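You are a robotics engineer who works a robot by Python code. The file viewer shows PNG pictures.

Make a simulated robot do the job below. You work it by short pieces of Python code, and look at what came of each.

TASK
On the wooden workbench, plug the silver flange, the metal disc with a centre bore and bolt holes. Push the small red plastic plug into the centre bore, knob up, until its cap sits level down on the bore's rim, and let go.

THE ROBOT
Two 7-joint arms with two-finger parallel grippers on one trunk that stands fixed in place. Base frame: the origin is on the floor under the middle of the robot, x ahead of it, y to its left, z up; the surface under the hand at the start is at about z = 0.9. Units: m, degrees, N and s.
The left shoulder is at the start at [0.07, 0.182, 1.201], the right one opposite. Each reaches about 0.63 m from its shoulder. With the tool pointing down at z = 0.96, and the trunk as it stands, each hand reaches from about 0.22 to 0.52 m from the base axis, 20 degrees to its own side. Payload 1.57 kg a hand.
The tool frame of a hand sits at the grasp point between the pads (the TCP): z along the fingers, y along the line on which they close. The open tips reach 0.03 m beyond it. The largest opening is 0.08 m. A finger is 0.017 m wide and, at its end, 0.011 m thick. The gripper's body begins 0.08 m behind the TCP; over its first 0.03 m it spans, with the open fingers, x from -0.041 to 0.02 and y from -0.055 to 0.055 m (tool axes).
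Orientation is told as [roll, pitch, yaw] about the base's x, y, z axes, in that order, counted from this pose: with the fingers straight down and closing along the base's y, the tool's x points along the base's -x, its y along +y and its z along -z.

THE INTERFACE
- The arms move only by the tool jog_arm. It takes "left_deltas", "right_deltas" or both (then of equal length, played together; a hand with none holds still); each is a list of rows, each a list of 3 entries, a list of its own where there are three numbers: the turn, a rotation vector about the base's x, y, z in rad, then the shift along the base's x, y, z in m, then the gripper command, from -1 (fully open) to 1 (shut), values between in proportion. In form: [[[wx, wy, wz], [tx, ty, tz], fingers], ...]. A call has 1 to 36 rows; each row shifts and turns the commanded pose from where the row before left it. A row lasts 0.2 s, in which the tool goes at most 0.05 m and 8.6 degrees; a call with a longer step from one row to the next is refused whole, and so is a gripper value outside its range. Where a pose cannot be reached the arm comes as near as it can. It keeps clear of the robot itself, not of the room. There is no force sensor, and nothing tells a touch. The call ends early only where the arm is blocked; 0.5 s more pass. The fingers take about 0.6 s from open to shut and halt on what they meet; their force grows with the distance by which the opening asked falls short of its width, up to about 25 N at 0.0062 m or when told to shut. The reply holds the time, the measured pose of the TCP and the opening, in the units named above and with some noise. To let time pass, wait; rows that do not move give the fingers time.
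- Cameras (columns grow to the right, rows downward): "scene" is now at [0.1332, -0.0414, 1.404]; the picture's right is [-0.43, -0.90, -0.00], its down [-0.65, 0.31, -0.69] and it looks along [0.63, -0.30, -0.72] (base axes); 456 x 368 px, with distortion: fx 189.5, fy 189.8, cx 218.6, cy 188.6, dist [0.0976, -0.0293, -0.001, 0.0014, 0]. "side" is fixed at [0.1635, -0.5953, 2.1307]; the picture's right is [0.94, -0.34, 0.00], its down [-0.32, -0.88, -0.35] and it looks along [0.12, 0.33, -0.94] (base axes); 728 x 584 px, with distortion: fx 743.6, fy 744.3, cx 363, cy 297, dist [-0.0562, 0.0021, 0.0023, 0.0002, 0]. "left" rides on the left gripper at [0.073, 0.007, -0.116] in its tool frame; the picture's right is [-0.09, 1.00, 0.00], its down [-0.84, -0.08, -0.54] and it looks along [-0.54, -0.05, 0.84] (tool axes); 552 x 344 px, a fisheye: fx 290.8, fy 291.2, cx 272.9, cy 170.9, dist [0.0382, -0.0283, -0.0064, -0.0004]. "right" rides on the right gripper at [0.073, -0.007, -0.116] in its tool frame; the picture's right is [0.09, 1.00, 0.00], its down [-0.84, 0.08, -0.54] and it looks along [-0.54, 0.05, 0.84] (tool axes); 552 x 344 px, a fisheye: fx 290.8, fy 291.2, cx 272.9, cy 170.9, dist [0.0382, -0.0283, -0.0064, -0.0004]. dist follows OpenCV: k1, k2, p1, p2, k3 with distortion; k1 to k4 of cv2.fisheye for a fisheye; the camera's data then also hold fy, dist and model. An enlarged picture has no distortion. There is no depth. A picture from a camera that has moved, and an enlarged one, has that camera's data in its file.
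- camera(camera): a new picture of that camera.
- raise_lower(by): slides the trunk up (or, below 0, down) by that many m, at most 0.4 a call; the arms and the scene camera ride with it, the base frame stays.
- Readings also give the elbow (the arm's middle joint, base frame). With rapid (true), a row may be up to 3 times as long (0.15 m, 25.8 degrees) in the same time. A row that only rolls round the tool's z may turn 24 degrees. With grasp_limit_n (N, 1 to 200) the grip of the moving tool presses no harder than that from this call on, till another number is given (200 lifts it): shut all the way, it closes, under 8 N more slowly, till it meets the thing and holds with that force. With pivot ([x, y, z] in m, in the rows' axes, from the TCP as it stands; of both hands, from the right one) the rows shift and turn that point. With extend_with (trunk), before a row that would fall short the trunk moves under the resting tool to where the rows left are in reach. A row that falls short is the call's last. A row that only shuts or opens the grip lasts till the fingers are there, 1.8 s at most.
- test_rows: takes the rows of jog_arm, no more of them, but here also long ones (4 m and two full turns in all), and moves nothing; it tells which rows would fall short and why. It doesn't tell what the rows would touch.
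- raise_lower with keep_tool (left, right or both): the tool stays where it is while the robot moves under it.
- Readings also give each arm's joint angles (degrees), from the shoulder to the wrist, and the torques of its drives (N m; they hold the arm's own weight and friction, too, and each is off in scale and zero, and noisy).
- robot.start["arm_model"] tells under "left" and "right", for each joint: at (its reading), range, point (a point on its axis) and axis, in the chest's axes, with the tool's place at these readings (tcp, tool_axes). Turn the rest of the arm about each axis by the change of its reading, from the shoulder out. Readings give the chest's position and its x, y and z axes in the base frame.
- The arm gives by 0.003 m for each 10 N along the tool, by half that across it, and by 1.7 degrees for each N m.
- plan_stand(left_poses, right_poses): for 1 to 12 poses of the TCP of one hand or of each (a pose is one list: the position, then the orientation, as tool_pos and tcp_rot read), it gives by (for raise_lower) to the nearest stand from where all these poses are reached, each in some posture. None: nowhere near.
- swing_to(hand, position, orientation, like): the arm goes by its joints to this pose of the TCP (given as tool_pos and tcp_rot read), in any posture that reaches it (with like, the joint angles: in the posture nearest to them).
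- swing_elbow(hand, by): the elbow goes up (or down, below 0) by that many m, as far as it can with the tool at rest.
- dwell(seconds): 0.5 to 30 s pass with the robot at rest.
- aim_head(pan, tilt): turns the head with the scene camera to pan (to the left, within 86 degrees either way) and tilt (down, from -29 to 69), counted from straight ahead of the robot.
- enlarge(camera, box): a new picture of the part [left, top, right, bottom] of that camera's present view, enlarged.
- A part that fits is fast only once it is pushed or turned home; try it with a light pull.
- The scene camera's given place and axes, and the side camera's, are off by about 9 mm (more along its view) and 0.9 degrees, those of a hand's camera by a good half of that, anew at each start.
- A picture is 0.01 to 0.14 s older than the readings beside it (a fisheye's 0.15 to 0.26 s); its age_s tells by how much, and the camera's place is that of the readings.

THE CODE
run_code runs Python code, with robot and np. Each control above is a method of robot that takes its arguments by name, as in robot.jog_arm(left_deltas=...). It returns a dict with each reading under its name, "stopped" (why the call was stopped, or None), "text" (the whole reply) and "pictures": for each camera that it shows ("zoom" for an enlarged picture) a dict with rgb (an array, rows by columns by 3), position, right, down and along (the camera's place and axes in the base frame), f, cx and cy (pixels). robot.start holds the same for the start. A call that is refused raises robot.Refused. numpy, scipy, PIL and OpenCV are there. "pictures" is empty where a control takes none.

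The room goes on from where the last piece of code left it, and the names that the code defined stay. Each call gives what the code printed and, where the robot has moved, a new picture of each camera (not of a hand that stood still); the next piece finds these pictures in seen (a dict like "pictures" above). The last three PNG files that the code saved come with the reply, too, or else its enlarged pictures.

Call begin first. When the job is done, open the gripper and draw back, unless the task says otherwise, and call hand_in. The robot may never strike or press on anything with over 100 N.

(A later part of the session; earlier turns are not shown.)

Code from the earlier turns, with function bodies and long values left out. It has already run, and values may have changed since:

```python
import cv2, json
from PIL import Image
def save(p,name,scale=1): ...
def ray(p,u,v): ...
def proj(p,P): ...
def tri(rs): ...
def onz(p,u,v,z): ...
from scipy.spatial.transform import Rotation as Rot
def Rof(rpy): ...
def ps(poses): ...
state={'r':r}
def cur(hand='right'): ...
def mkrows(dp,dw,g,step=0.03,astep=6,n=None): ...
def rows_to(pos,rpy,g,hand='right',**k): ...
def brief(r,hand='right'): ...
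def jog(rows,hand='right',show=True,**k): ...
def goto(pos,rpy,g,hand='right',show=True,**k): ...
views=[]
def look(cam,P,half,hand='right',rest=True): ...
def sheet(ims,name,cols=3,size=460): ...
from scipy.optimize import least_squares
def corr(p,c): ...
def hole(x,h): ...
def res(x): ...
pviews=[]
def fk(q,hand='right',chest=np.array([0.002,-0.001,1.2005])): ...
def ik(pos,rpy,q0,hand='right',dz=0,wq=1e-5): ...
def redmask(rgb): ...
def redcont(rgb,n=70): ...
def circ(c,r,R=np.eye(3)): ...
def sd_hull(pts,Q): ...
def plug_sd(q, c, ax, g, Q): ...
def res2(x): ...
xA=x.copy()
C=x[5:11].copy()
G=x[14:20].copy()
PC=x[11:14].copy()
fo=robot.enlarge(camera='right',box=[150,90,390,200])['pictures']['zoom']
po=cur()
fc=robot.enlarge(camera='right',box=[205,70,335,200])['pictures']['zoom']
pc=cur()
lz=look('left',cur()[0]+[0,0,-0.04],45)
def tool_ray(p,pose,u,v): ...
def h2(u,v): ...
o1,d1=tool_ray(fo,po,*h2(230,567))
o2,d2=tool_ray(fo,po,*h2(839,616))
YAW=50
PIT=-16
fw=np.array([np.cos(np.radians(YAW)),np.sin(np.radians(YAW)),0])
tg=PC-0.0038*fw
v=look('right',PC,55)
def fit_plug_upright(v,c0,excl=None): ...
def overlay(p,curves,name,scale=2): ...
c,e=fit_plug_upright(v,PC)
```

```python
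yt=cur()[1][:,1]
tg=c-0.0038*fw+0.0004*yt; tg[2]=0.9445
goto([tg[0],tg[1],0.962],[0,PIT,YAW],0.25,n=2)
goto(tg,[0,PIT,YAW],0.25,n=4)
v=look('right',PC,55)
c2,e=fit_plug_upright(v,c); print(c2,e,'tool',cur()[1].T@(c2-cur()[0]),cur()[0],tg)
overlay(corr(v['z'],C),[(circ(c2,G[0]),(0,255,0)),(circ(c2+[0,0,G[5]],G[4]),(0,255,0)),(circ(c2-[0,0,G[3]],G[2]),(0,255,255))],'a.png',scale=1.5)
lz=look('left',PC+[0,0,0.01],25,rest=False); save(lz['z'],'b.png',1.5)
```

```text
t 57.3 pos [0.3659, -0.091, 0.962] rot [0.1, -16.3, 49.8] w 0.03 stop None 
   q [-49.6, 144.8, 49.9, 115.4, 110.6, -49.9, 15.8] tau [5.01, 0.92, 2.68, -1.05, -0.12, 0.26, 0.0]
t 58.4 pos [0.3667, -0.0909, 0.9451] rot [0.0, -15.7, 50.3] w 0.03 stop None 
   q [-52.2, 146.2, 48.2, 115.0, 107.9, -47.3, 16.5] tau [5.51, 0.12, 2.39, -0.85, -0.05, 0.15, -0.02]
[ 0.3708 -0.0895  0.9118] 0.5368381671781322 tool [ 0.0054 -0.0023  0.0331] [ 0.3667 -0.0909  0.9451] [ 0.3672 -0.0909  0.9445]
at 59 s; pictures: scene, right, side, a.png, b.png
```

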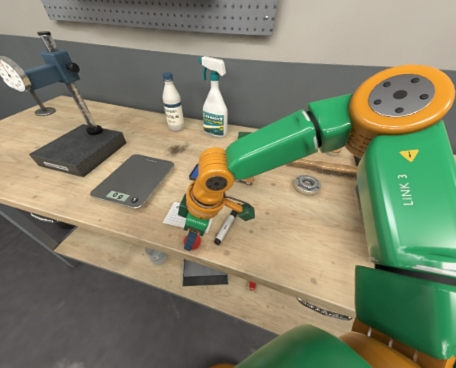

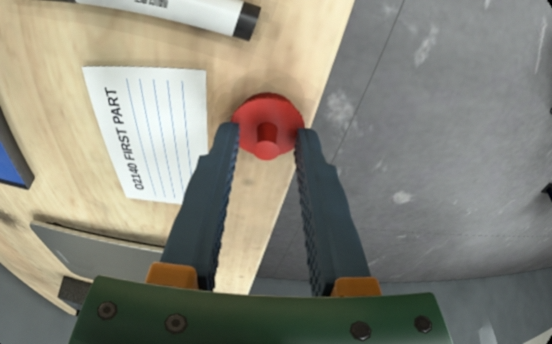

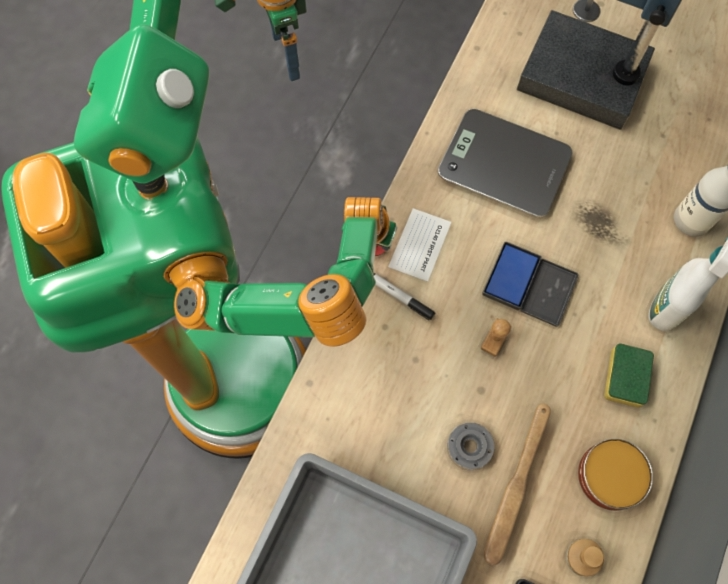

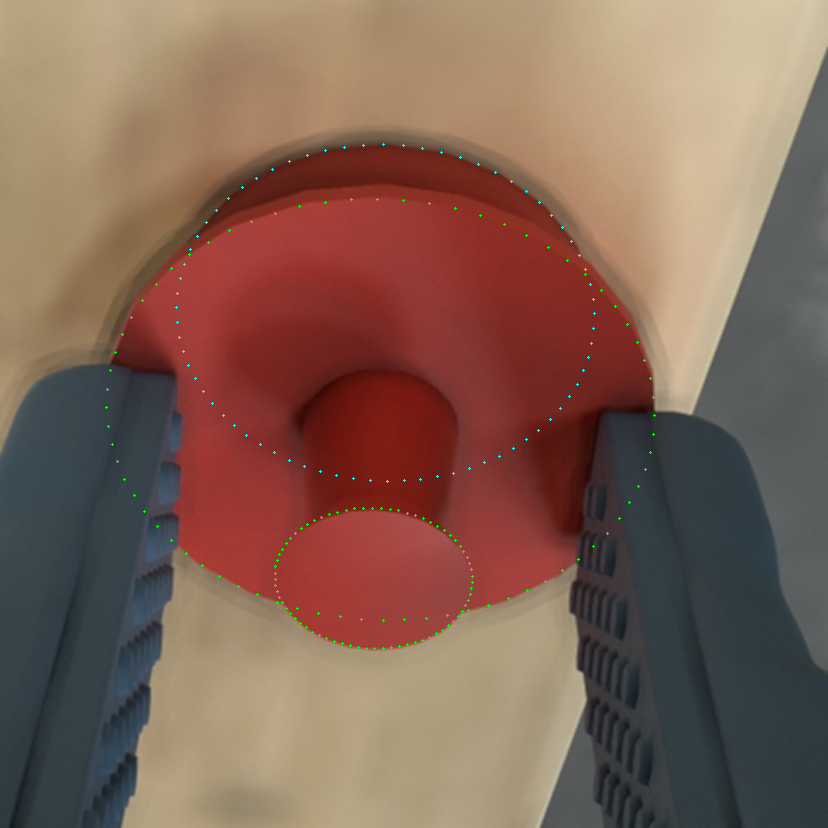

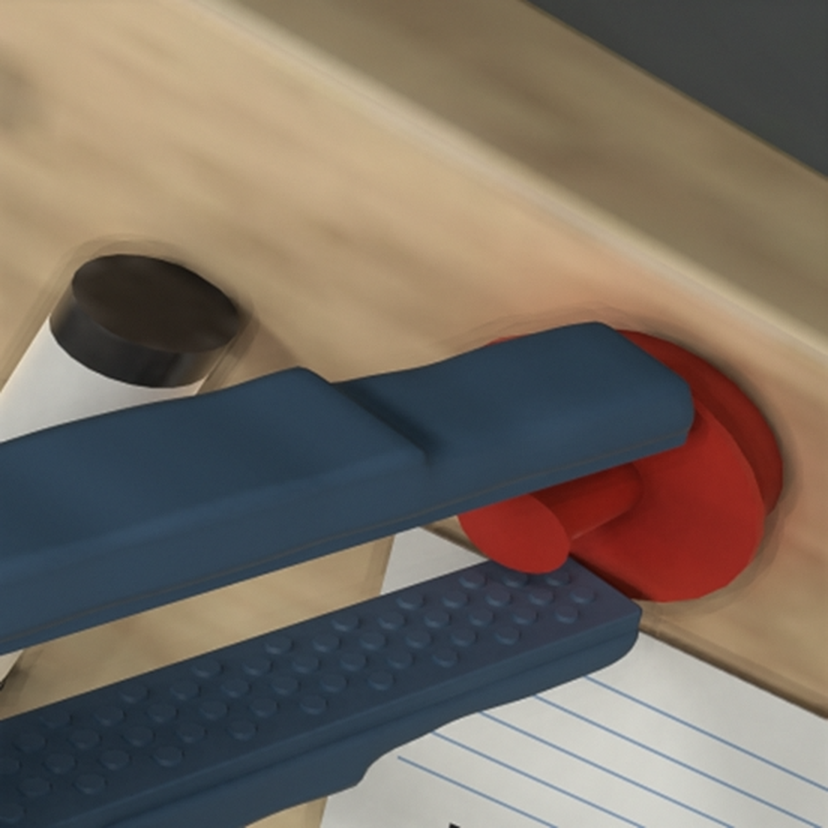

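```python
# nominal mount, averaged over the views, to get the tool pose from a picture's own camera pose
Ms=[];ts=[]
for vv in views+pviews:
    for p in (vv['z'],vv['full']):
        R=Rof(vv['rpy']); Ms.append(R.T@np.stack([p['right'],p['down'],p['along']],1)); ts.append(R.T@(p['position']-vv['pos']))
Mm=Rot.from_matrix(np.array(Ms)).mean().as_matrix(); tm=np.mean(ts,0); print(Mm,tm,np.std(ts,0))
def toolcam(p):
    q=dict(p); q['position']=tm.copy(); q['right'],q['down'],q['along']=Mm.T
    return corr(q,C)
def toolpose(p):
    M=np.stack([p['right'],p['down'],p['along']],1); U,_,Vt=np.linalg.svd(M); R=U@Vt@Mm.T
    return np.array(p['position'])-R@tm,R
tp,tR=toolpose(v['z']); print('plug in tool',tR.T@(c2-tp),'up in tool',tR.T@[0,0,1])
up0=tR.T@np.array([0,0,1.]); ct0=tR.T@(c2-tp); v_pre=v
jog([[[0,0,0],[0,0,0],g] for g in (0.4,0.5,0.58,0.65,0.72,0.8,0.9,1,1,1)])
v_g=look('right',PC,55)
jog(mkrows(np.array([0,0,0.03]),np.zeros(3),1,n=5))
v_l=look('right',PC+[0,0,0.03],55)
sheet([v_g['z']['rgb'],v_l['z']['rgb']],'a.png',cols=2,size=690)
```

```text
[[ 0.0919 -0.8369 -0.5396]
 [ 0.9958  0.0775  0.0494]
 [ 0.0005 -0.5419  0.8405]] [ 0.0731 -0.0072 -0.1153] [0.0008 0.0009 0.0009]
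plug in tool [ 0.0052 -0.0015  0.0324] up in tool [-0.2699  0.0012 -0.9629]
t 66.4 pos [0.3666, -0.0908, 0.9454] rot [-0.1, -15.4, 50.3] w 0.0108 stop None 
   q [-52.1, 146.4, 48.2, 114.9, 108.0, -47.5, 16.6] tau [5.43, 0.48, 2.73, -1.15, -0.03, 0.19, -0.02]
t 68.3 pos [0.3671, -0.0909, 0.9768] rot [-0.1, -15.4, 50.3] w 0.0108 stop None 
   q [-48.2, 145.1, 51.4, 113.6, 113.9, -53.0, 13.2] tau [4.96, 0.52, 2.99, -1.7, 0.0, 0.2, -0.05]
at 69 s; pictures: scene, right, side, a.png
```

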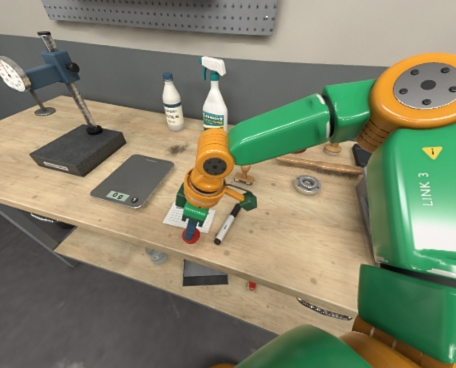

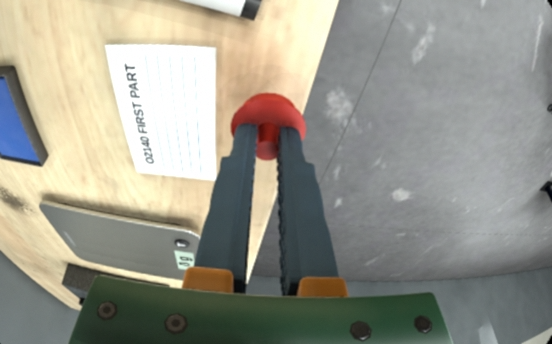

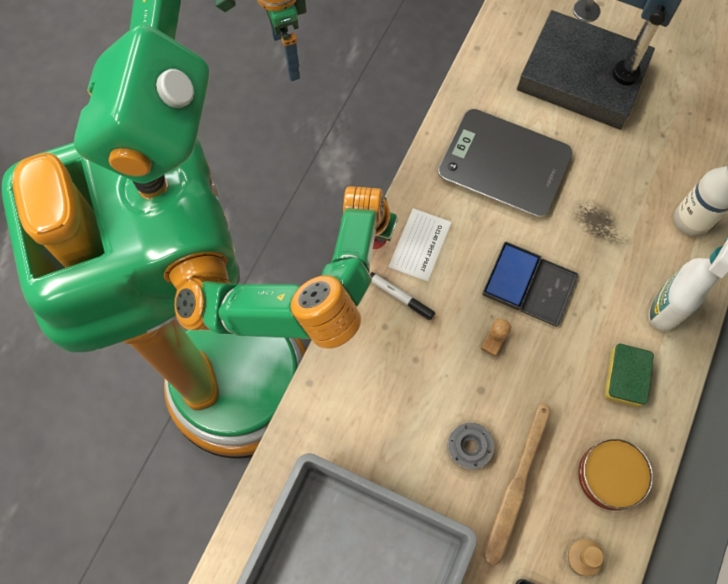

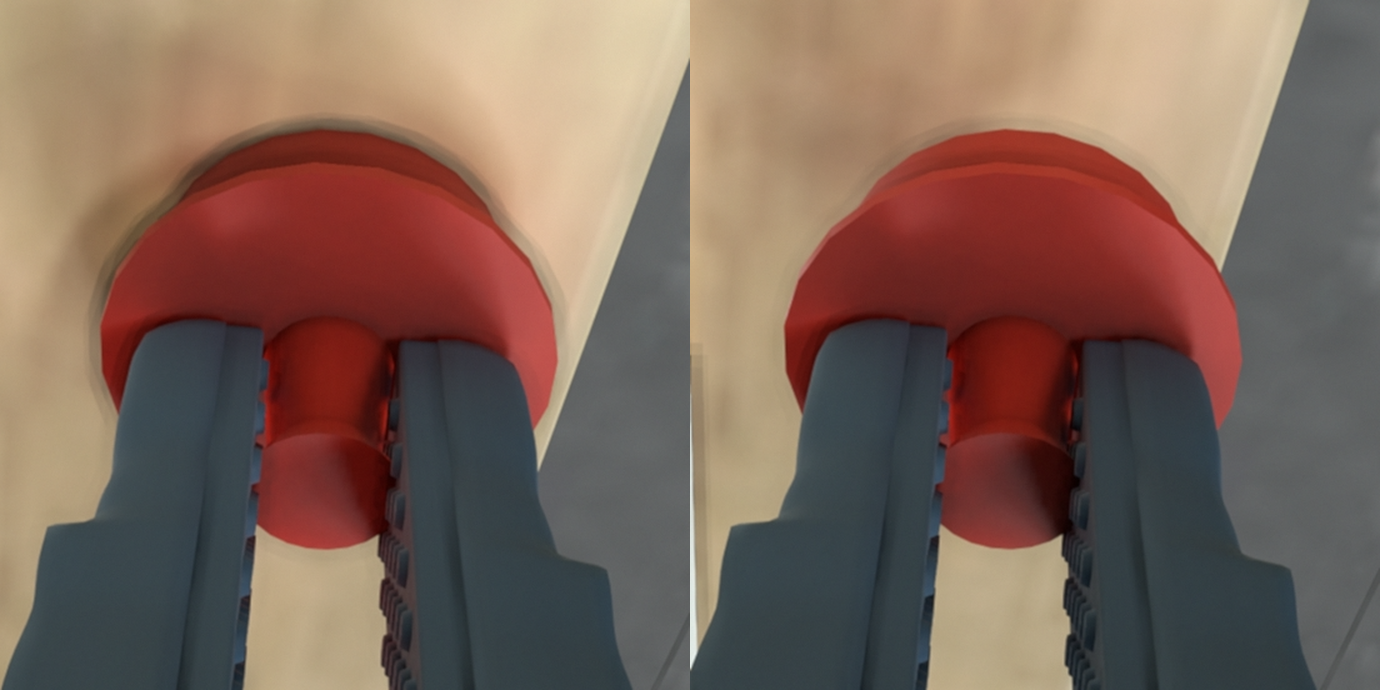

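```python
def freecont(rgb):
    a=np.asarray(rgb).astype(float); m=redmask(rgb)
    fing=((a[...,2]>a[...,0]*1.0)&(a.mean(2)<125)).astype(np.uint8)
    fing=cv2.morphologyEx(fing,cv2.MORPH_OPEN,np.ones((5,5),np.uint8))
    fing=cv2.dilate(fing,np.ones((25,25),np.uint8))
    cs,_=cv2.findContours(m,cv2.RETR_EXTERNAL,cv2.CHAIN_APPROX_NONE)
    c=max(cs,key=cv2.contourArea)[:,0]
    c=c[fing[c[:,1],c[:,0]]==0]
    return c[::3].astype(float)
def frame(n):
    n=n/np.linalg.norm(n); a=np.cross([0,1,0],n); a/=np.linalg.norm(a); return np.stack([a,np.cross(n,a),n],1)
def fit_inhand(z,c0,n0,prior=np.radians(3),G_=None):
    q=toolcam(z); Q=freecont(z['rgb']); A=frame(n0); g=G if G_ is None else G_
    def f(y):
        ax=frame(n0+y[3]*A[:,0]+y[4]*A[:,1])
        return np.r_[plug_sd(q,y[:3],ax,g,Q)+0.5,y[3:]/prior]
    s=least_squares(f,np.r_[c0,0,0],x_scale=0.001,loss='cauchy',f_scale=1.5)
    n=n0+s.x[3]*A[:,0]+s.x[4]*A[:,1]; n/=np.linalg.norm(n)
    return s.x[:3],n,np.degrees(s.x[3:]),np.median(np.abs(s.fun))
for nm,vv in (('pre',v_pre),('grip',v_g),('lift',v_l)):
    print(nm,fit_inhand(vv['z'],ct0,up0))
ct,nt,_,_=fit_inhand(v_l['z'],ct0,up0)
ax=frame(nt)
overlay(toolcam(v_l['z']),[(circ(ct,G[0],ax),(0,255,0)),(circ(ct+nt*G[5],G[4],ax),(0,255,0)),(circ(ct-nt*G[3],G[2],ax),(0,255,255))],'a.png',scale=1.5)
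# flange: fit the hub top from hand-picked edge points of view 6 and 5
pvA=xA[20:].reshape(-1,6)
q6=corr(corr(views[6]['z'],C),pvA[6]); q5=corr(corr(views[5]['z'],C),pvA[5]); q1=corr(corr(views[1]['z'],C),pvA[1])
FC=xA[:3].copy()
def edgescore(q,P):
    g=cv2.GaussianBlur(np.asarray(q['rgb']).astype(np.float32),(0,0),1.0)
    gx=cv2.Sobel(g,cv2.CV_32F,1,0);gy=cv2.Sobel(g,cv2.CV_32F,0,1); mag=np.sqrt(np.sqrt((gx**2+gy**2).sum(2)))
    return mag
from scipy.ndimage import map_coordinates
qsF=[corr(corr(vv['z'],C),pvA[i]) for i,vv in enumerate(views)]
mags=[edgescore(q,None) for q in qsF]
def sc(r,z):
    P=circ([FC[0],FC[1],z],r); t=0
    for q,m in zip(qsF,mags):
        uv=proj(q,P); t+=map_coordinates(m,[uv[:,1],uv[:,0]],order=1).mean()
    return t
for nm,rr,zz in (('bore',(0.016,0.021),(0.92,0.929)),('hub',(0.023,0.028),(0.92,0.929)),('plate',(0.036,0.041),(0.914,0.921)),('inner',(0.009,0.013),(0.905,0.917))):
    best=max((sc(r_,z_),r_,z_) for r_ in np.arange(*rr,0.0001) for z_ in np.arange(*zz,0.0002)); print(nm,np.round(best,4))
```

```text
pre (array([ 0.0052, -0.0015,  0.0323]), array([-0.271 ,  0.0022, -0.9626]), array([0.0659, 0.059 ]), np.float64(0.36508485918173506))
grip (array([ 0.0049, -0.001 ,  0.0325]), array([-0.2695,  0.0003, -0.963 ]), array([-0.0242, -0.0504]), np.float64(0.34122253140360215))
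lift (array([ 0.0048, -0.001 ,  0.0328]), array([-0.2688,  0.0003, -0.9632]), array([-0.0638, -0.0509]), np.float64(0.36712123518759654))
bore [95.4443  0.0184  0.9244]
hub [90.3737  0.0251  0.9238]
plate [75.7542  0.0376  0.9182]
inner [78.0655  0.0112  0.9126]
at 69 s; pictures: a.png
```

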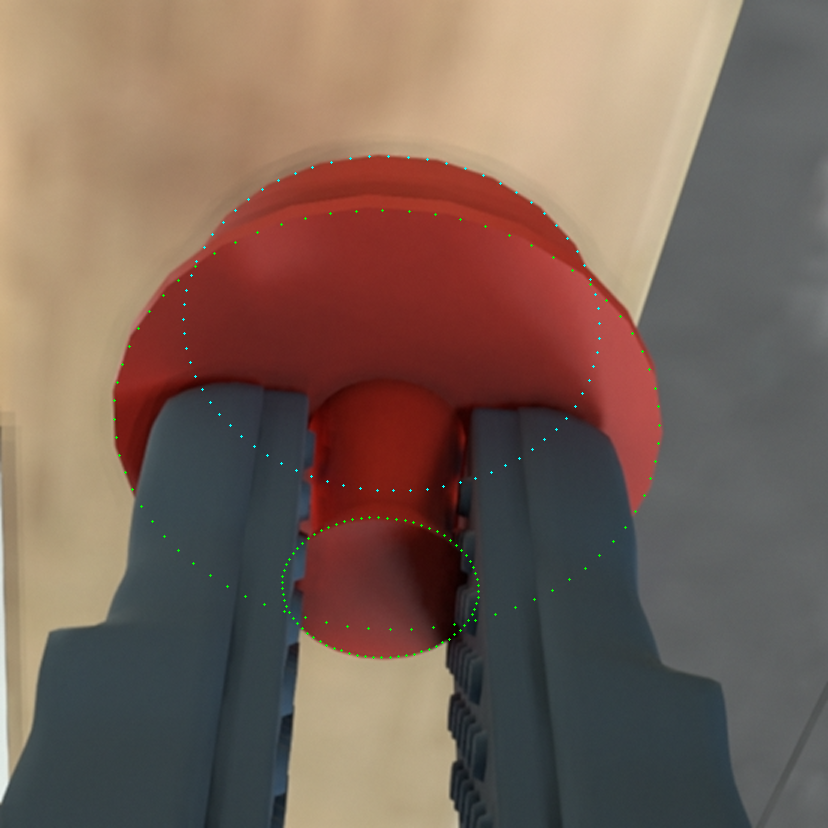

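```python
FY=-43; FP=-15.6
def tcp_for(capxyz,rpy): return np.array(capxyz)-Rof(rpy)@ct
print(Rof([0,FP,FY])@nt)
goto([0.367,-0.11,1.02],[0,FP,45],1,step=0.015)
goto([0.355,-0.30,1.02],[0,FP,0],1,step=0.02,astep=4)
goto(tcp_for([FC[0],FC[1],0.975],[0,FP,FY]),[0,FP,FY],1,step=0.02,astep=4)
v=look('right',[FC[0],FC[1],0.93],70)
q=corr(v['z'],C)
def flcurves(c,ang=xA[3]):
    cv=[(circ([c[0],c[1],c[2]],0.0376),(0,255,0)),(circ([c[0],c[1],c[2]+0.0058],0.0251),(0,255,255)),(circ([c[0],c[1],c[2]+0.0062],0.0184),(255,255,0))]
    for h in range(6): cv.append((circ(hole(np.r_[c,ang,xA[4]],h),0.0033)[::6],(255,0,255)))
    return cv
overlay(q,flcurves(FC),'a.png')
print(fit_inhand(v['z'],ct,nt))
```

```text
[0.0001 0.0003 1.    ]
t 70.0 pos [0.3665, -0.1096, 1.0189] rot [0.0, -15.7, 45.1] w 0.0108 stop None 
   q [-40.8, 140.9, 53.0, 112.2, 120.0, -61.1, 12.8] tau [4.66, 1.21, 2.99, -1.86, -0.02, 0.21, -0.05]
t 73.7 pos [0.356, -0.299, 1.0189] rot [-0.3, -15.7, 0.1] w 0.0108 stop None 
   q [-17.7, 109.2, 31.0, 112.4, 103.1, -80.5, 31.5] tau [3.93, 4.08, 3.38, -1.08, -0.03, 0.21, -0.06]
t 76.9 pos [0.3898, -0.4778, 1.0063] rot [0.2, -15.6, -43.0] w 0.0108 stop None 
   q [-38.0, 117.8, 27.9, 60.5, 107.8, -75.7, 29.7] tau [5.0, 4.28, 2.65, -1.47, -0.03, 0.13, -0.07]
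(array([ 0.0048, -0.0011,  0.0332]), array([-0.2613, -0.0019, -0.9653]), array([-0.4484, -0.123 ]), np.float64(0.4099879047481494))
at 77 s; pictures: scene, right, side, a.png
```

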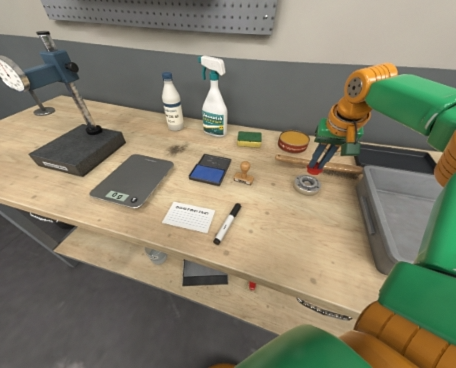

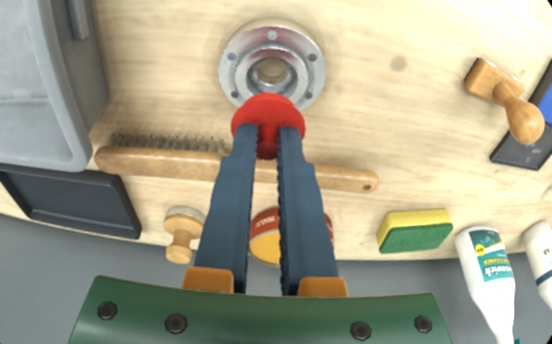

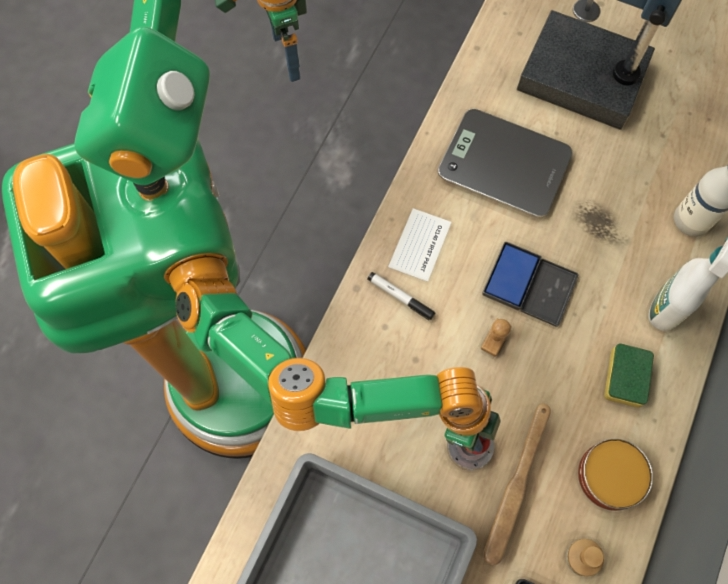

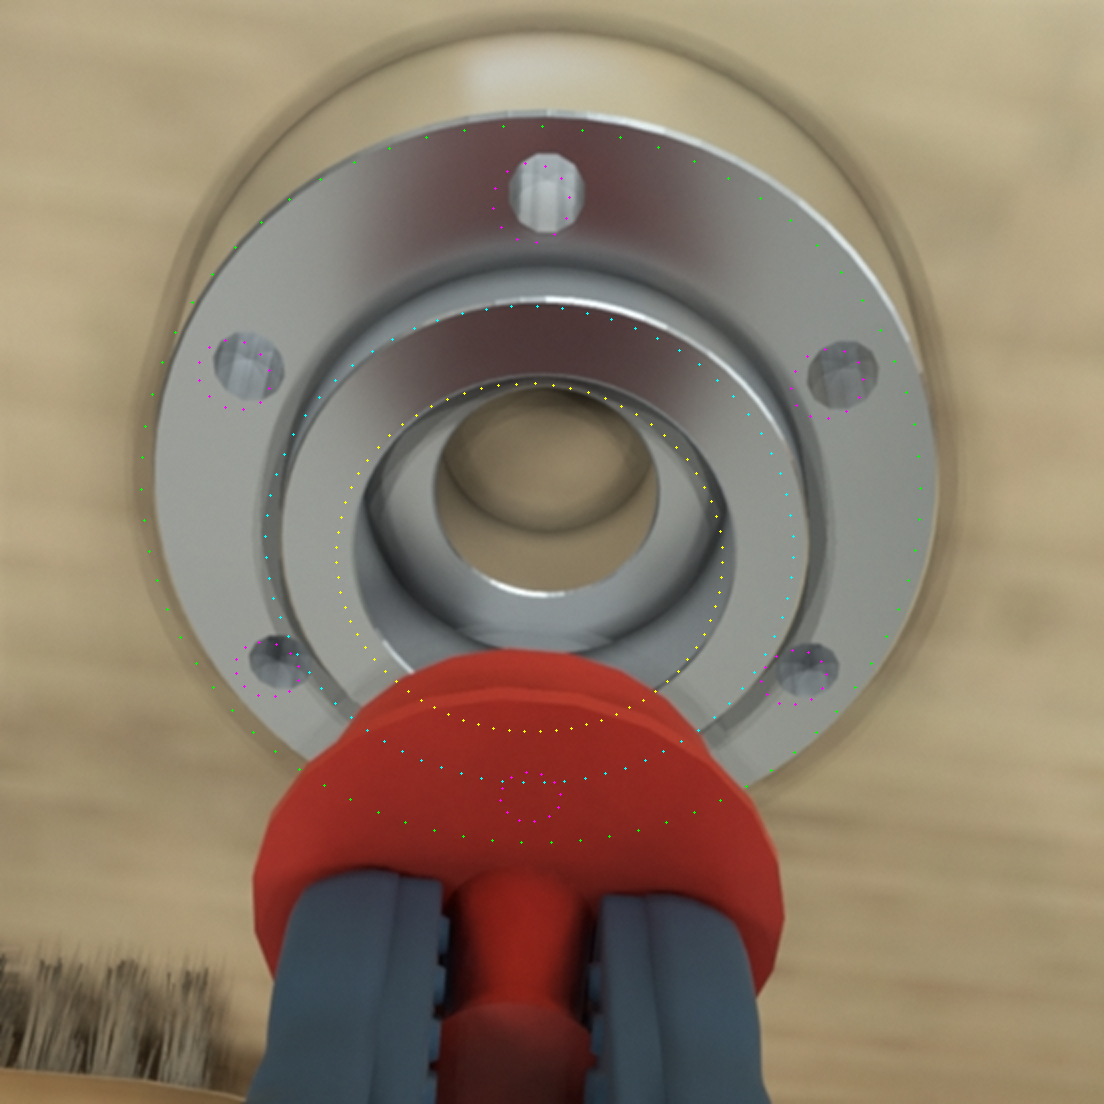

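```python
from scipy.optimize import minimize
def fit_flange(z,c0,ang0,free_z=True):
    q=corr(z,C); a=np.asarray(z['rgb']).astype(np.float32)
    bad=redmask(a)|((a[...,2]>a[...,0]*1.15)&(a.mean(2)<110)).astype(np.uint8)
    bad=cv2.morphologyEx(bad,cv2.MORPH_OPEN,np.ones((9,9),np.uint8)); bad=cv2.dilate(bad,np.ones((15,15),np.uint8))
    def pts(y):
        c=y[:3]; P=[circ(c,0.0376),circ(c+[0,0,0.0058],0.0251),circ(c+[0,0,0.0062],0.0184)]
        for h in range(6): P.append(circ(hole(np.r_[c,y[3]*30,xA[4]],h),0.0033)[::3])
        return np.concatenate(P)
    y=np.r_[c0,ang0/30]
    for sg in (5,2.5,1.2):
        g=cv2.GaussianBlur(a,(0,0),1.0); mag=np.sqrt(np.sqrt((cv2.Sobel(g,cv2.CV_32F,1,0)**2+cv2.Sobel(g,cv2.CV_32F,0,1)**2).sum(2)))
        mag=cv2.GaussianBlur(mag,(0,0),sg)
        uv=proj(q,pts(y)); H,W=bad.shape
        ok=(uv[:,0]>12)&(uv[:,0]<W-12)&(uv[:,1]>12)&(uv[:,1]<H-12)
        ok[ok]&=bad[uv[ok,1].astype(int),uv[ok,0].astype(int)]==0
        def f(y):
            uv=proj(q,pts(y))[ok]; return -map_coordinates(mag,[uv[:,1],uv[:,0]],order=1,mode='nearest').mean()
        s=minimize(f,y,method='Nelder-Mead',options=dict(initial_simplex=np.r_[[y],y+np.eye(4)*0.0003*sg],xatol=1e-6,fatol=1e-5,maxiter=800)); y=s.x
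    return y[:3],y[3]*30,-s.fun
def measure(v,c0,name=None):
    z=v['z']; c,ang,scv=fit_flange(z,c0,xA[3])
    tp,tR=toolpose(z)
    ci,ni,dd,e=fit_inhand(z,ct,nt,prior=np.radians(0.5))
    cap=tp+tR@ci; n=tR@ni; bot=cap-n*G[3]
    rim=c+[0,0,0.006]
    print('flange',c,round(np.degrees(ang),1),round(scv,2),'| plug in hand',ci,dd,round(e,2))
    print('  plug bottom - rim centre (mm)',np.round((bot-rim)*1000,2),' cap underside - rim',np.round((cap-n*G[1]-rim)*1000,2),' tilt deg',np.round(np.degrees(n[:2]),2))
    if name:
        ax=frame(n)
        overlay(corr(z,C),flcurves(c,ang)+[(circ(cap,G[0],ax),(255,255,255)),(circ(bot,G[2],ax),(255,255,255))],name)
    return c,bot-rim,n
cF,d,n=measure(v,FC,'a.png')
```

```text
flange [ 0.3914 -0.4792  0.9174] 141.6 10.83 | plug in hand [ 0.0048 -0.0011  0.0332] [-0.2952 -0.0933] 0.43
  plug bottom - rim centre (mm) [ 0.86 -2.22 37.72]  cap underside - rim [ 0.79 -2.25 49.05]  tilt deg [-0.36 -0.18]
at 77 s; pictures: a.png
```

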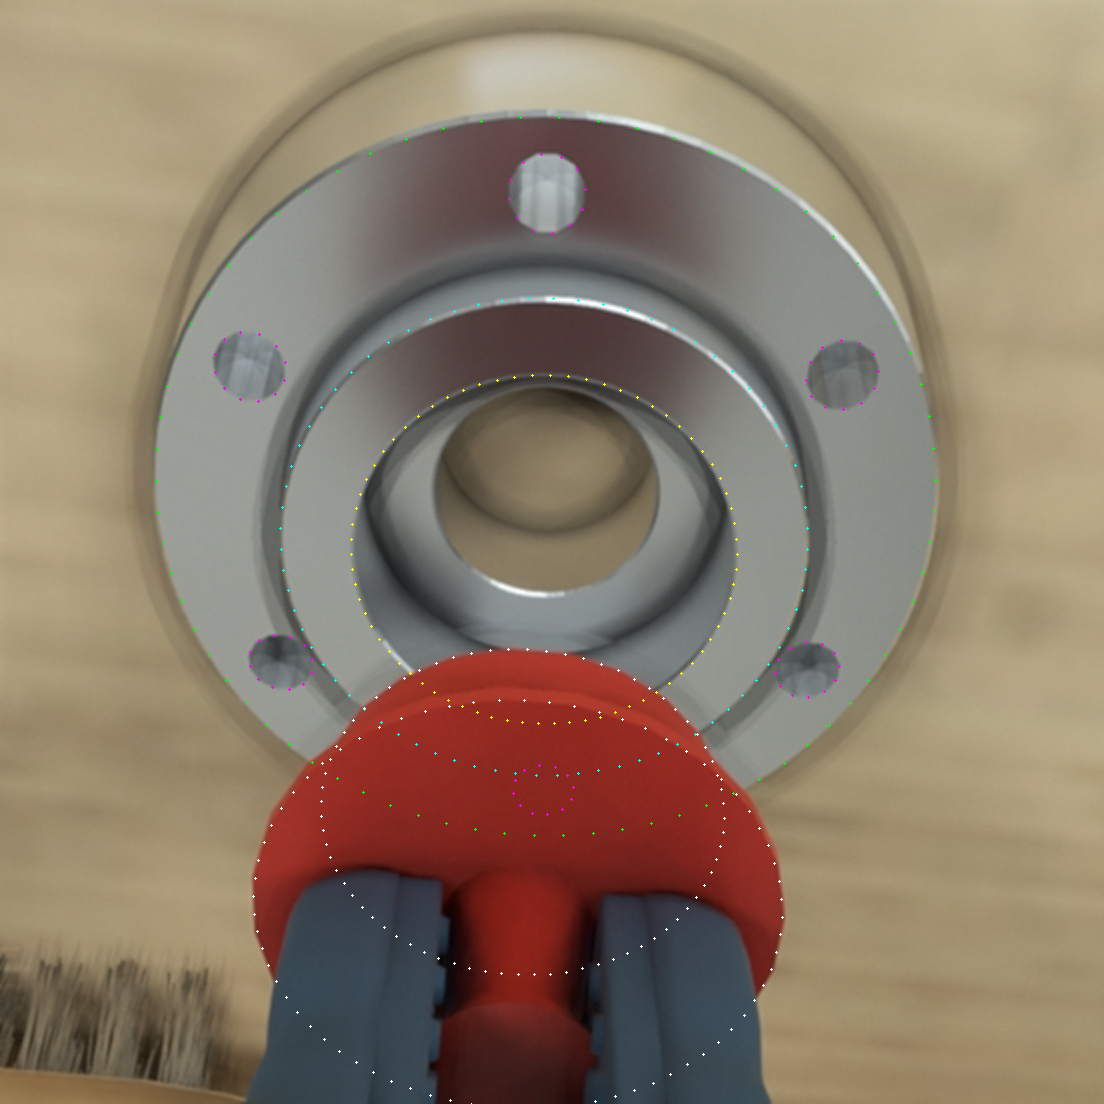

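```python
jog(mkrows(np.array([-d[0],-d[1],-0.030]),np.zeros(3),1,n=8))
v=look('right',[FC[0],FC[1],0.922],72)
cF,d,n=measure(v,cF,'a.png')
```

```text
t 79.4 pos [0.3876, -0.4754, 0.977] rot [0.2, -15.5, -43.0] w 0.0108 stop None 
   q [-39.6, 115.0, 26.5, 65.6, 105.7, -70.7, 33.1] tau [4.93, 4.25, 2.85, -1.24, -0.1, 0.19, -0.07]
flange [ 0.3916 -0.4799  0.9176] 141.5 12.12 | plug in hand [ 0.0048 -0.0011  0.0331] [-0.063   0.2091] 0.36
  plug bottom - rim centre (mm) [-0.63  0.78  7.68]  cap underside - rim [-0.65  0.77 19.  ]  tilt deg [-0.08 -0.05]
at 80 s; pictures: scene, right, side, a.png
```

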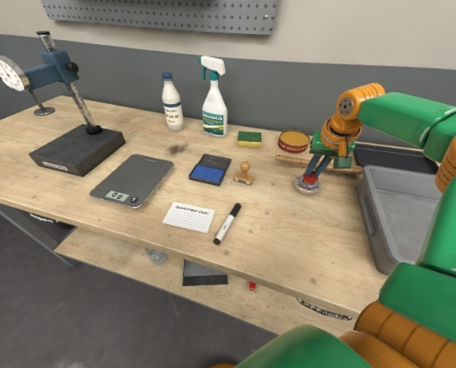

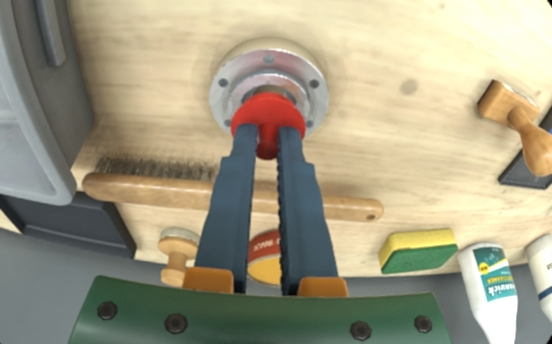

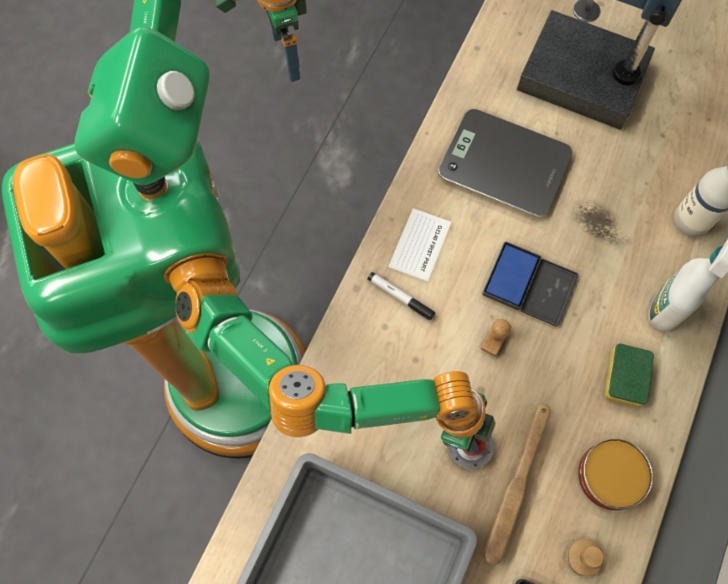

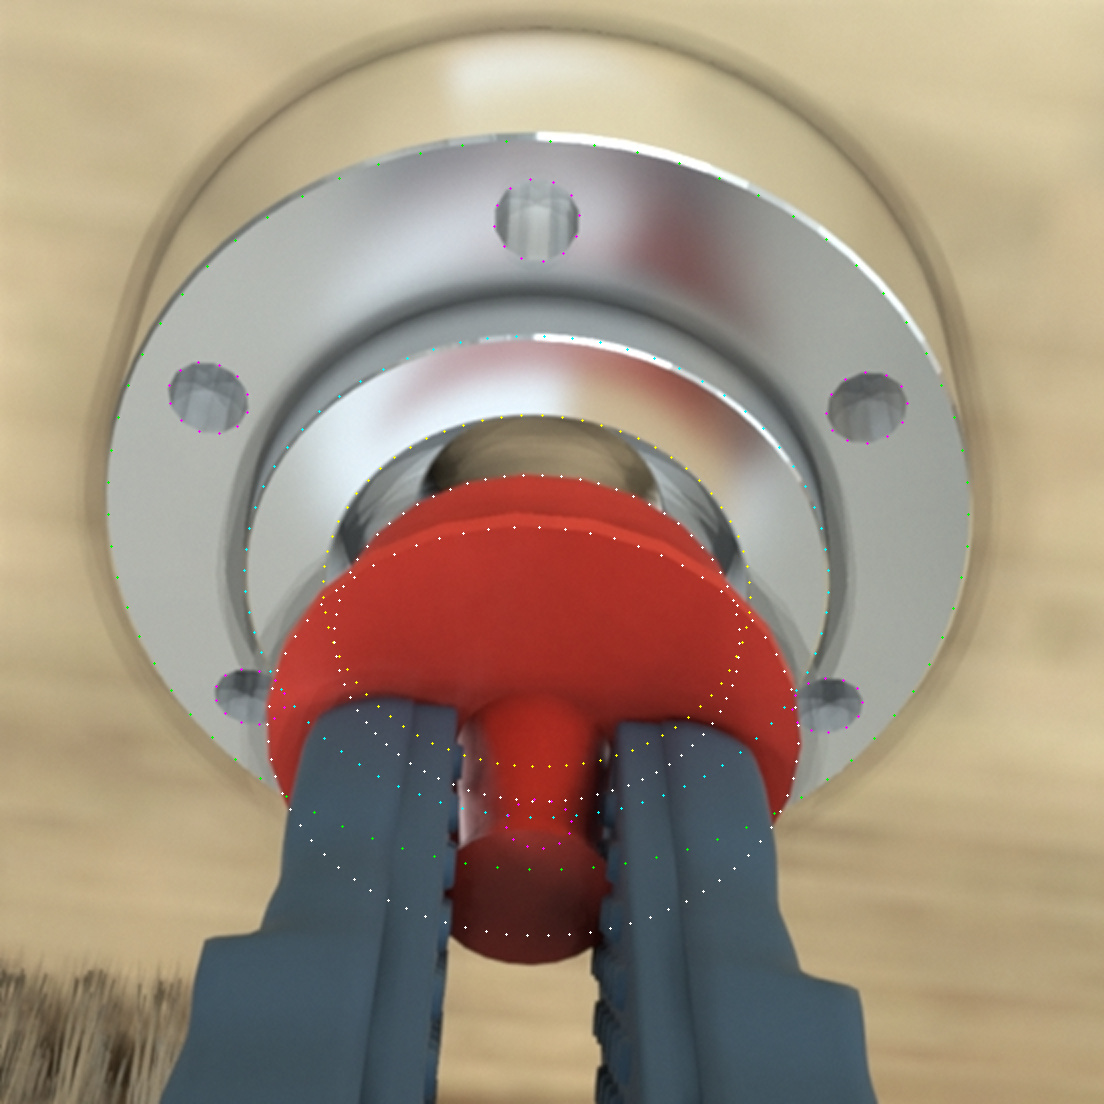

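```python
jog(mkrows(np.array([-d[0]*0.9,-d[1]*0.9,-0.006]),np.zeros(3),1,n=4))
v=look('right',[FC[0],FC[1],0.922],72)
cF,d,n=measure(v,cF,'a.png')
```

```text
t 81.2 pos [0.387, -0.4766, 0.9707] rot [0.3, -15.6, -43.0] w 0.0108 stop None 
   q [-40.7, 114.8, 26.5, 65.6, 105.7, -69.6, 33.1] tau [5.07, 4.38, 2.65, -1.08, -0.16, 0.21, -0.01]
flange [ 0.3912 -0.4808  0.9177] 141.5 11.27 | plug in hand [ 0.0049 -0.0011  0.033 ] [ 0.0432 -0.0076] 0.27
  plug bottom - rim centre (mm) [-0.28 -0.11  1.71]  cap underside - rim [-0.33 -0.15 13.03]  tilt deg [-0.23 -0.2 ]
at 82 s; pictures: scene, right, side, a.png
```

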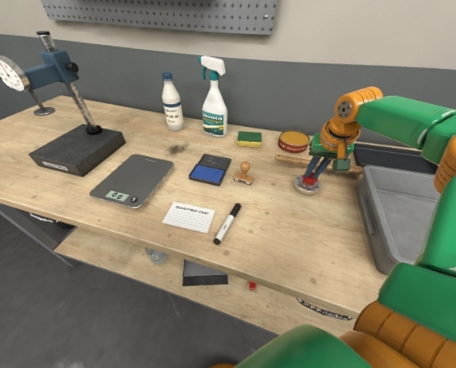

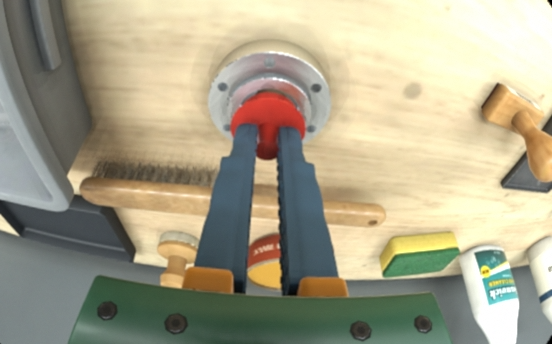

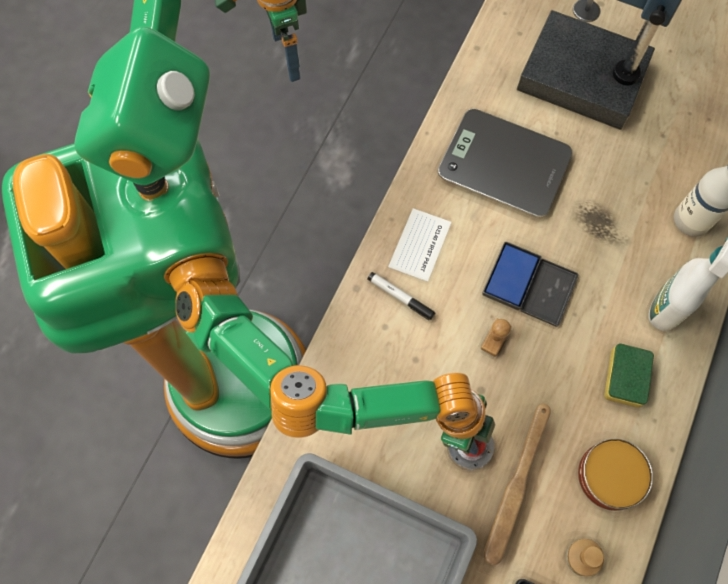

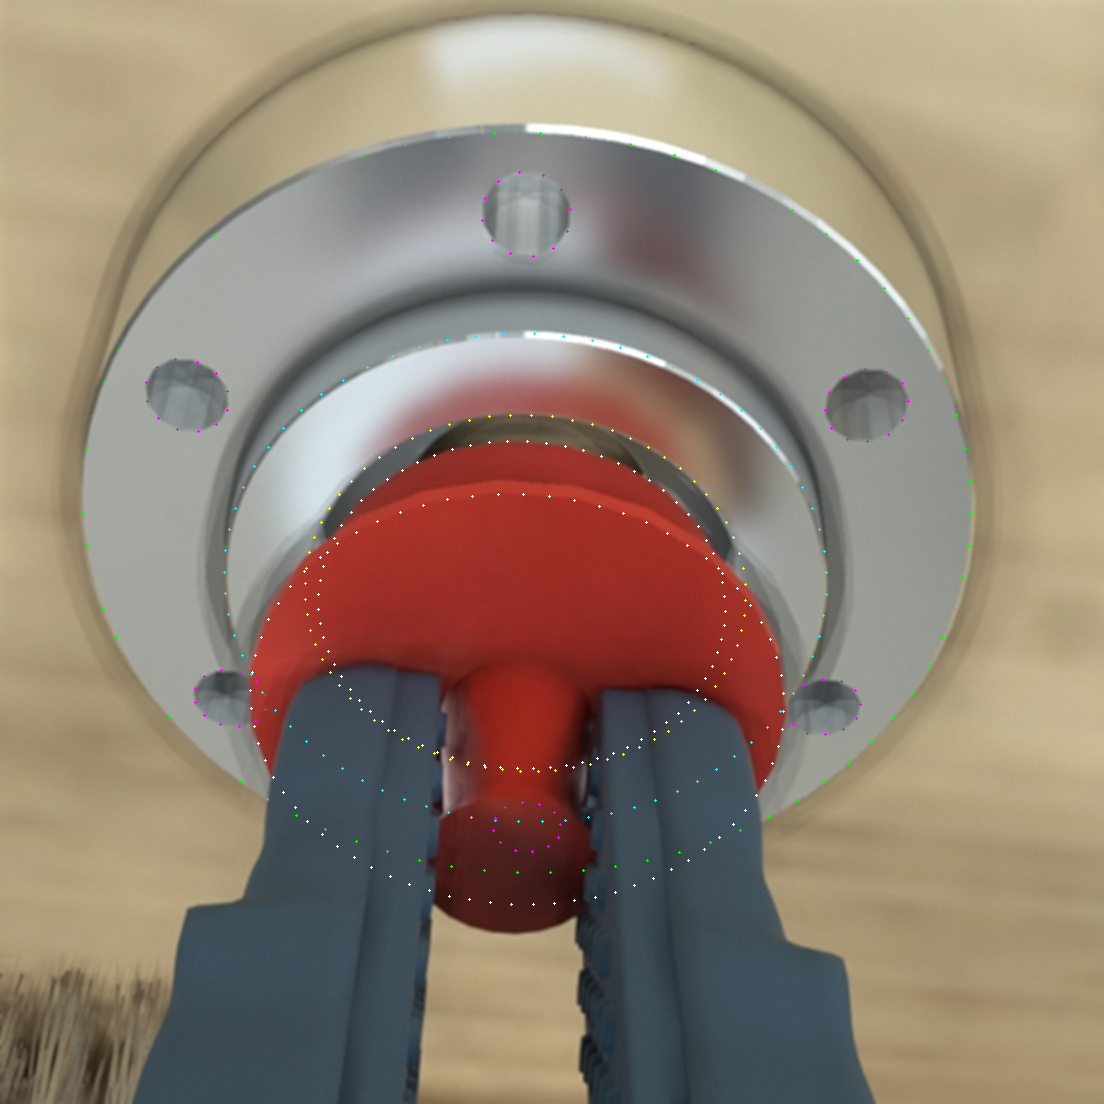

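```python
jog(mkrows(np.array([0.0002,0.0001,-0.006]),np.zeros(3),1,n=6))
v=look('right',[FC[0],FC[1],0.922],72)
cF,d,n=measure(v,cF,'a.png')
```

```text
t 83.3 pos [0.3882, -0.4771, 0.9654] rot [0.3, -15.5, -43.0] w 0.0108 stop None 
   q [-41.8, 114.6, 26.4, 65.8, 105.8, -68.4, 33.3] tau [5.04, 4.15, 2.52, -1.02, -0.19, 0.12, -0.05]
flange [ 0.3912 -0.4803  0.9185] 141.6 10.9 | plug in hand [ 0.0047 -0.001   0.0316] [-6.1233 -0.3057] 0.8
  plug bottom - rim centre (mm) [ 0.96 -1.04 -2.96]  cap underside - rim [-0.  -0.3  8.3]  tilt deg [-4.84  3.74]
at 84 s; pictures: scene, right, side, a.png
```

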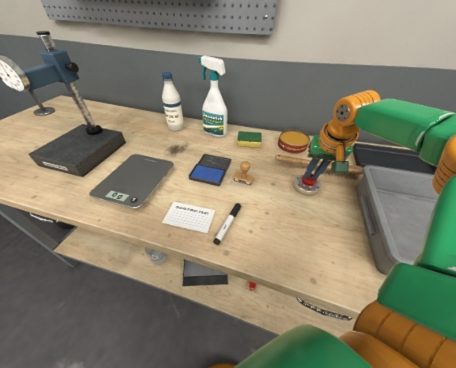

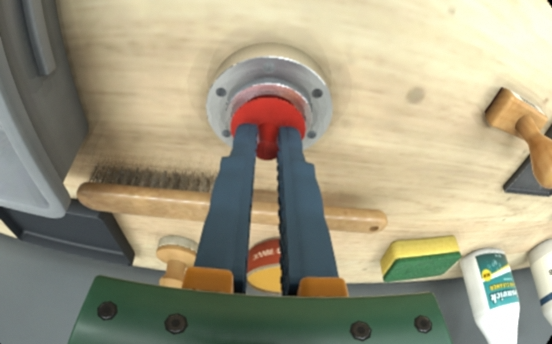

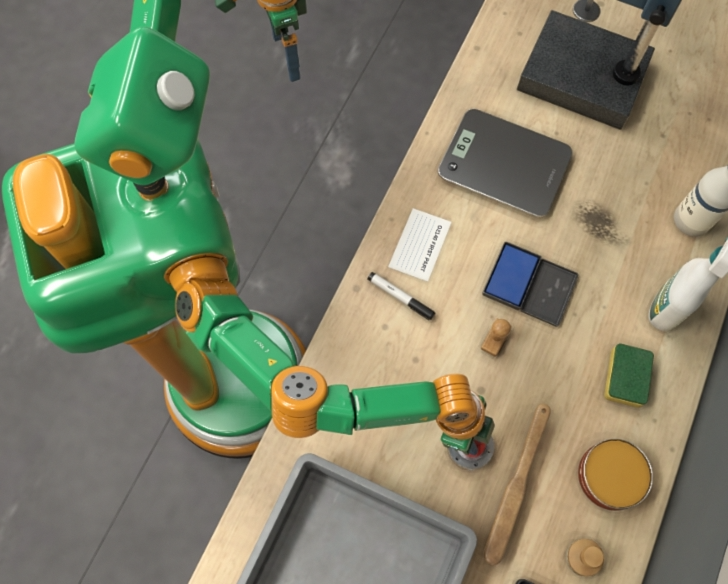

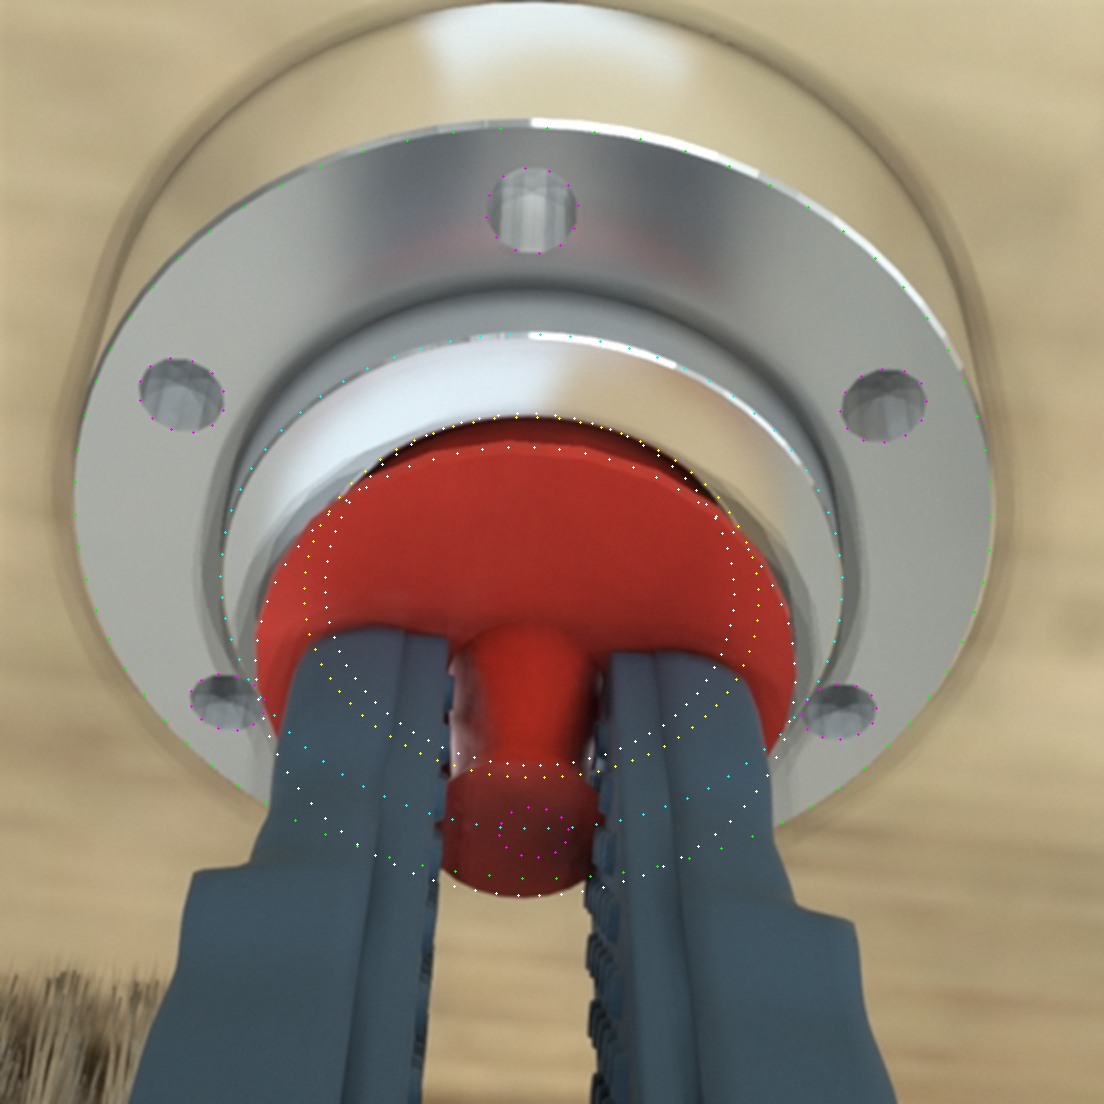

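```python
def fit_cap(z,c0,n0,prior=np.radians(1.5),hide=True):
    q=toolcam(z); Q=freecont(z['rgb']); A=frame(n0)
    def sdf(y,Q):
        ax=frame(n0+y[3]*A[:,0]+y[4]*A[:,1]); n=ax[:,2]; c=y[:3]
        s1=sd_hull(proj(q,np.r_[circ(c,G[0],ax),circ(c-n*G[1],G[0],ax)]),Q)
        s3=sd_hull(proj(q,circ(c+n*G[5],G[4],ax)),Q)
        return np.minimum(s1,s3)+0.5
    y0=np.r_[c0,0,0]
    s=least_squares(lambda y:np.r_[sdf(y,Q),y[3:]/prior],y0,x_scale=0.001,loss='cauchy',f_scale=1.0)
    n=n0+s.x[3]*A[:,0]+s.x[4]*A[:,1]; n/=np.linalg.norm(n)
    return s.x[:3],n,np.degrees(s.x[3:]),np.median(np.abs(s.fun))
ct=np.array([0.0048,-0.0011,0.033])
def measure2(v,c0,name=None):
    z=v['z']; c,ang,scv=fit_flange(z,c0,xA[3])
    tp,tR=toolpose(z)
    ci,ni,dd,e=fit_cap(z,ct,nt)
    cap=tp+tR@ci; n=tR@ni; rim=c+[0,0,0.006]
    print('flange',c,round(np.degrees(ang),1),round(scv,2),'| plug in hand',ci,dd,round(e,2))
    print('  cap underside - rim (mm)',np.round((cap-n*G[1]-rim)*1000,2),' tilt deg',np.round(np.degrees(n[:2]),2),' if rigid',np.round((tp+tR@(ct-nt*G[1])-rim)*1000,2))
    if name:
        ax=frame(n)
        overlay(corr(z,C),flcurves(c,ang)+[(circ(cap,G[0],ax),(255,255,255)),(circ(cap+n*G[5],G[4],ax),(255,255,255))],name)
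    return c,cap-n*G[1]-rim,n
cF,d,n=measure2(v,cF)
jog(mkrows(np.array([0.0,0.0,-0.005]),np.zeros(3),1,n=5))
v=look('right',[FC[0],FC[1],0.922],74)
cF,d,n=measure2(v,cF,'a.png')
```

```text
flange [ 0.3912 -0.4803  0.9185] 141.6 10.9 | plug in hand [ 0.0046 -0.001   0.0337] [-10.9697   2.4081] 0.9
  cap underside - rim (mm) [ 0.51 -0.86  6.28]  tilt deg [-6.45  8.88]  if rigid [-0.01 -0.46  6.89]
t 85.1 pos [0.3882, -0.4764, 0.9605] rot [0.3, -15.6, -43.0] w 0.0108 stop None 
   q [-42.0, 114.1, 26.1, 66.5, 105.3, -67.6, 33.6] tau [4.83, 4.33, 2.87, -1.4, -0.04, 0.12, -0.06]
flange [ 0.3895 -0.481   0.918 ] 141.5 10.64 | plug in hand [ 0.005  -0.001   0.0326] [0.3098 0.1867] 0.29
  cap underside - rim (mm) [-0.94 -0.33  2.38]  tilt deg [ 0.21 -0.28]  if rigid [-0.73 -0.6   2.06]
at 86 s; pictures: scene, right, side, a.png
```

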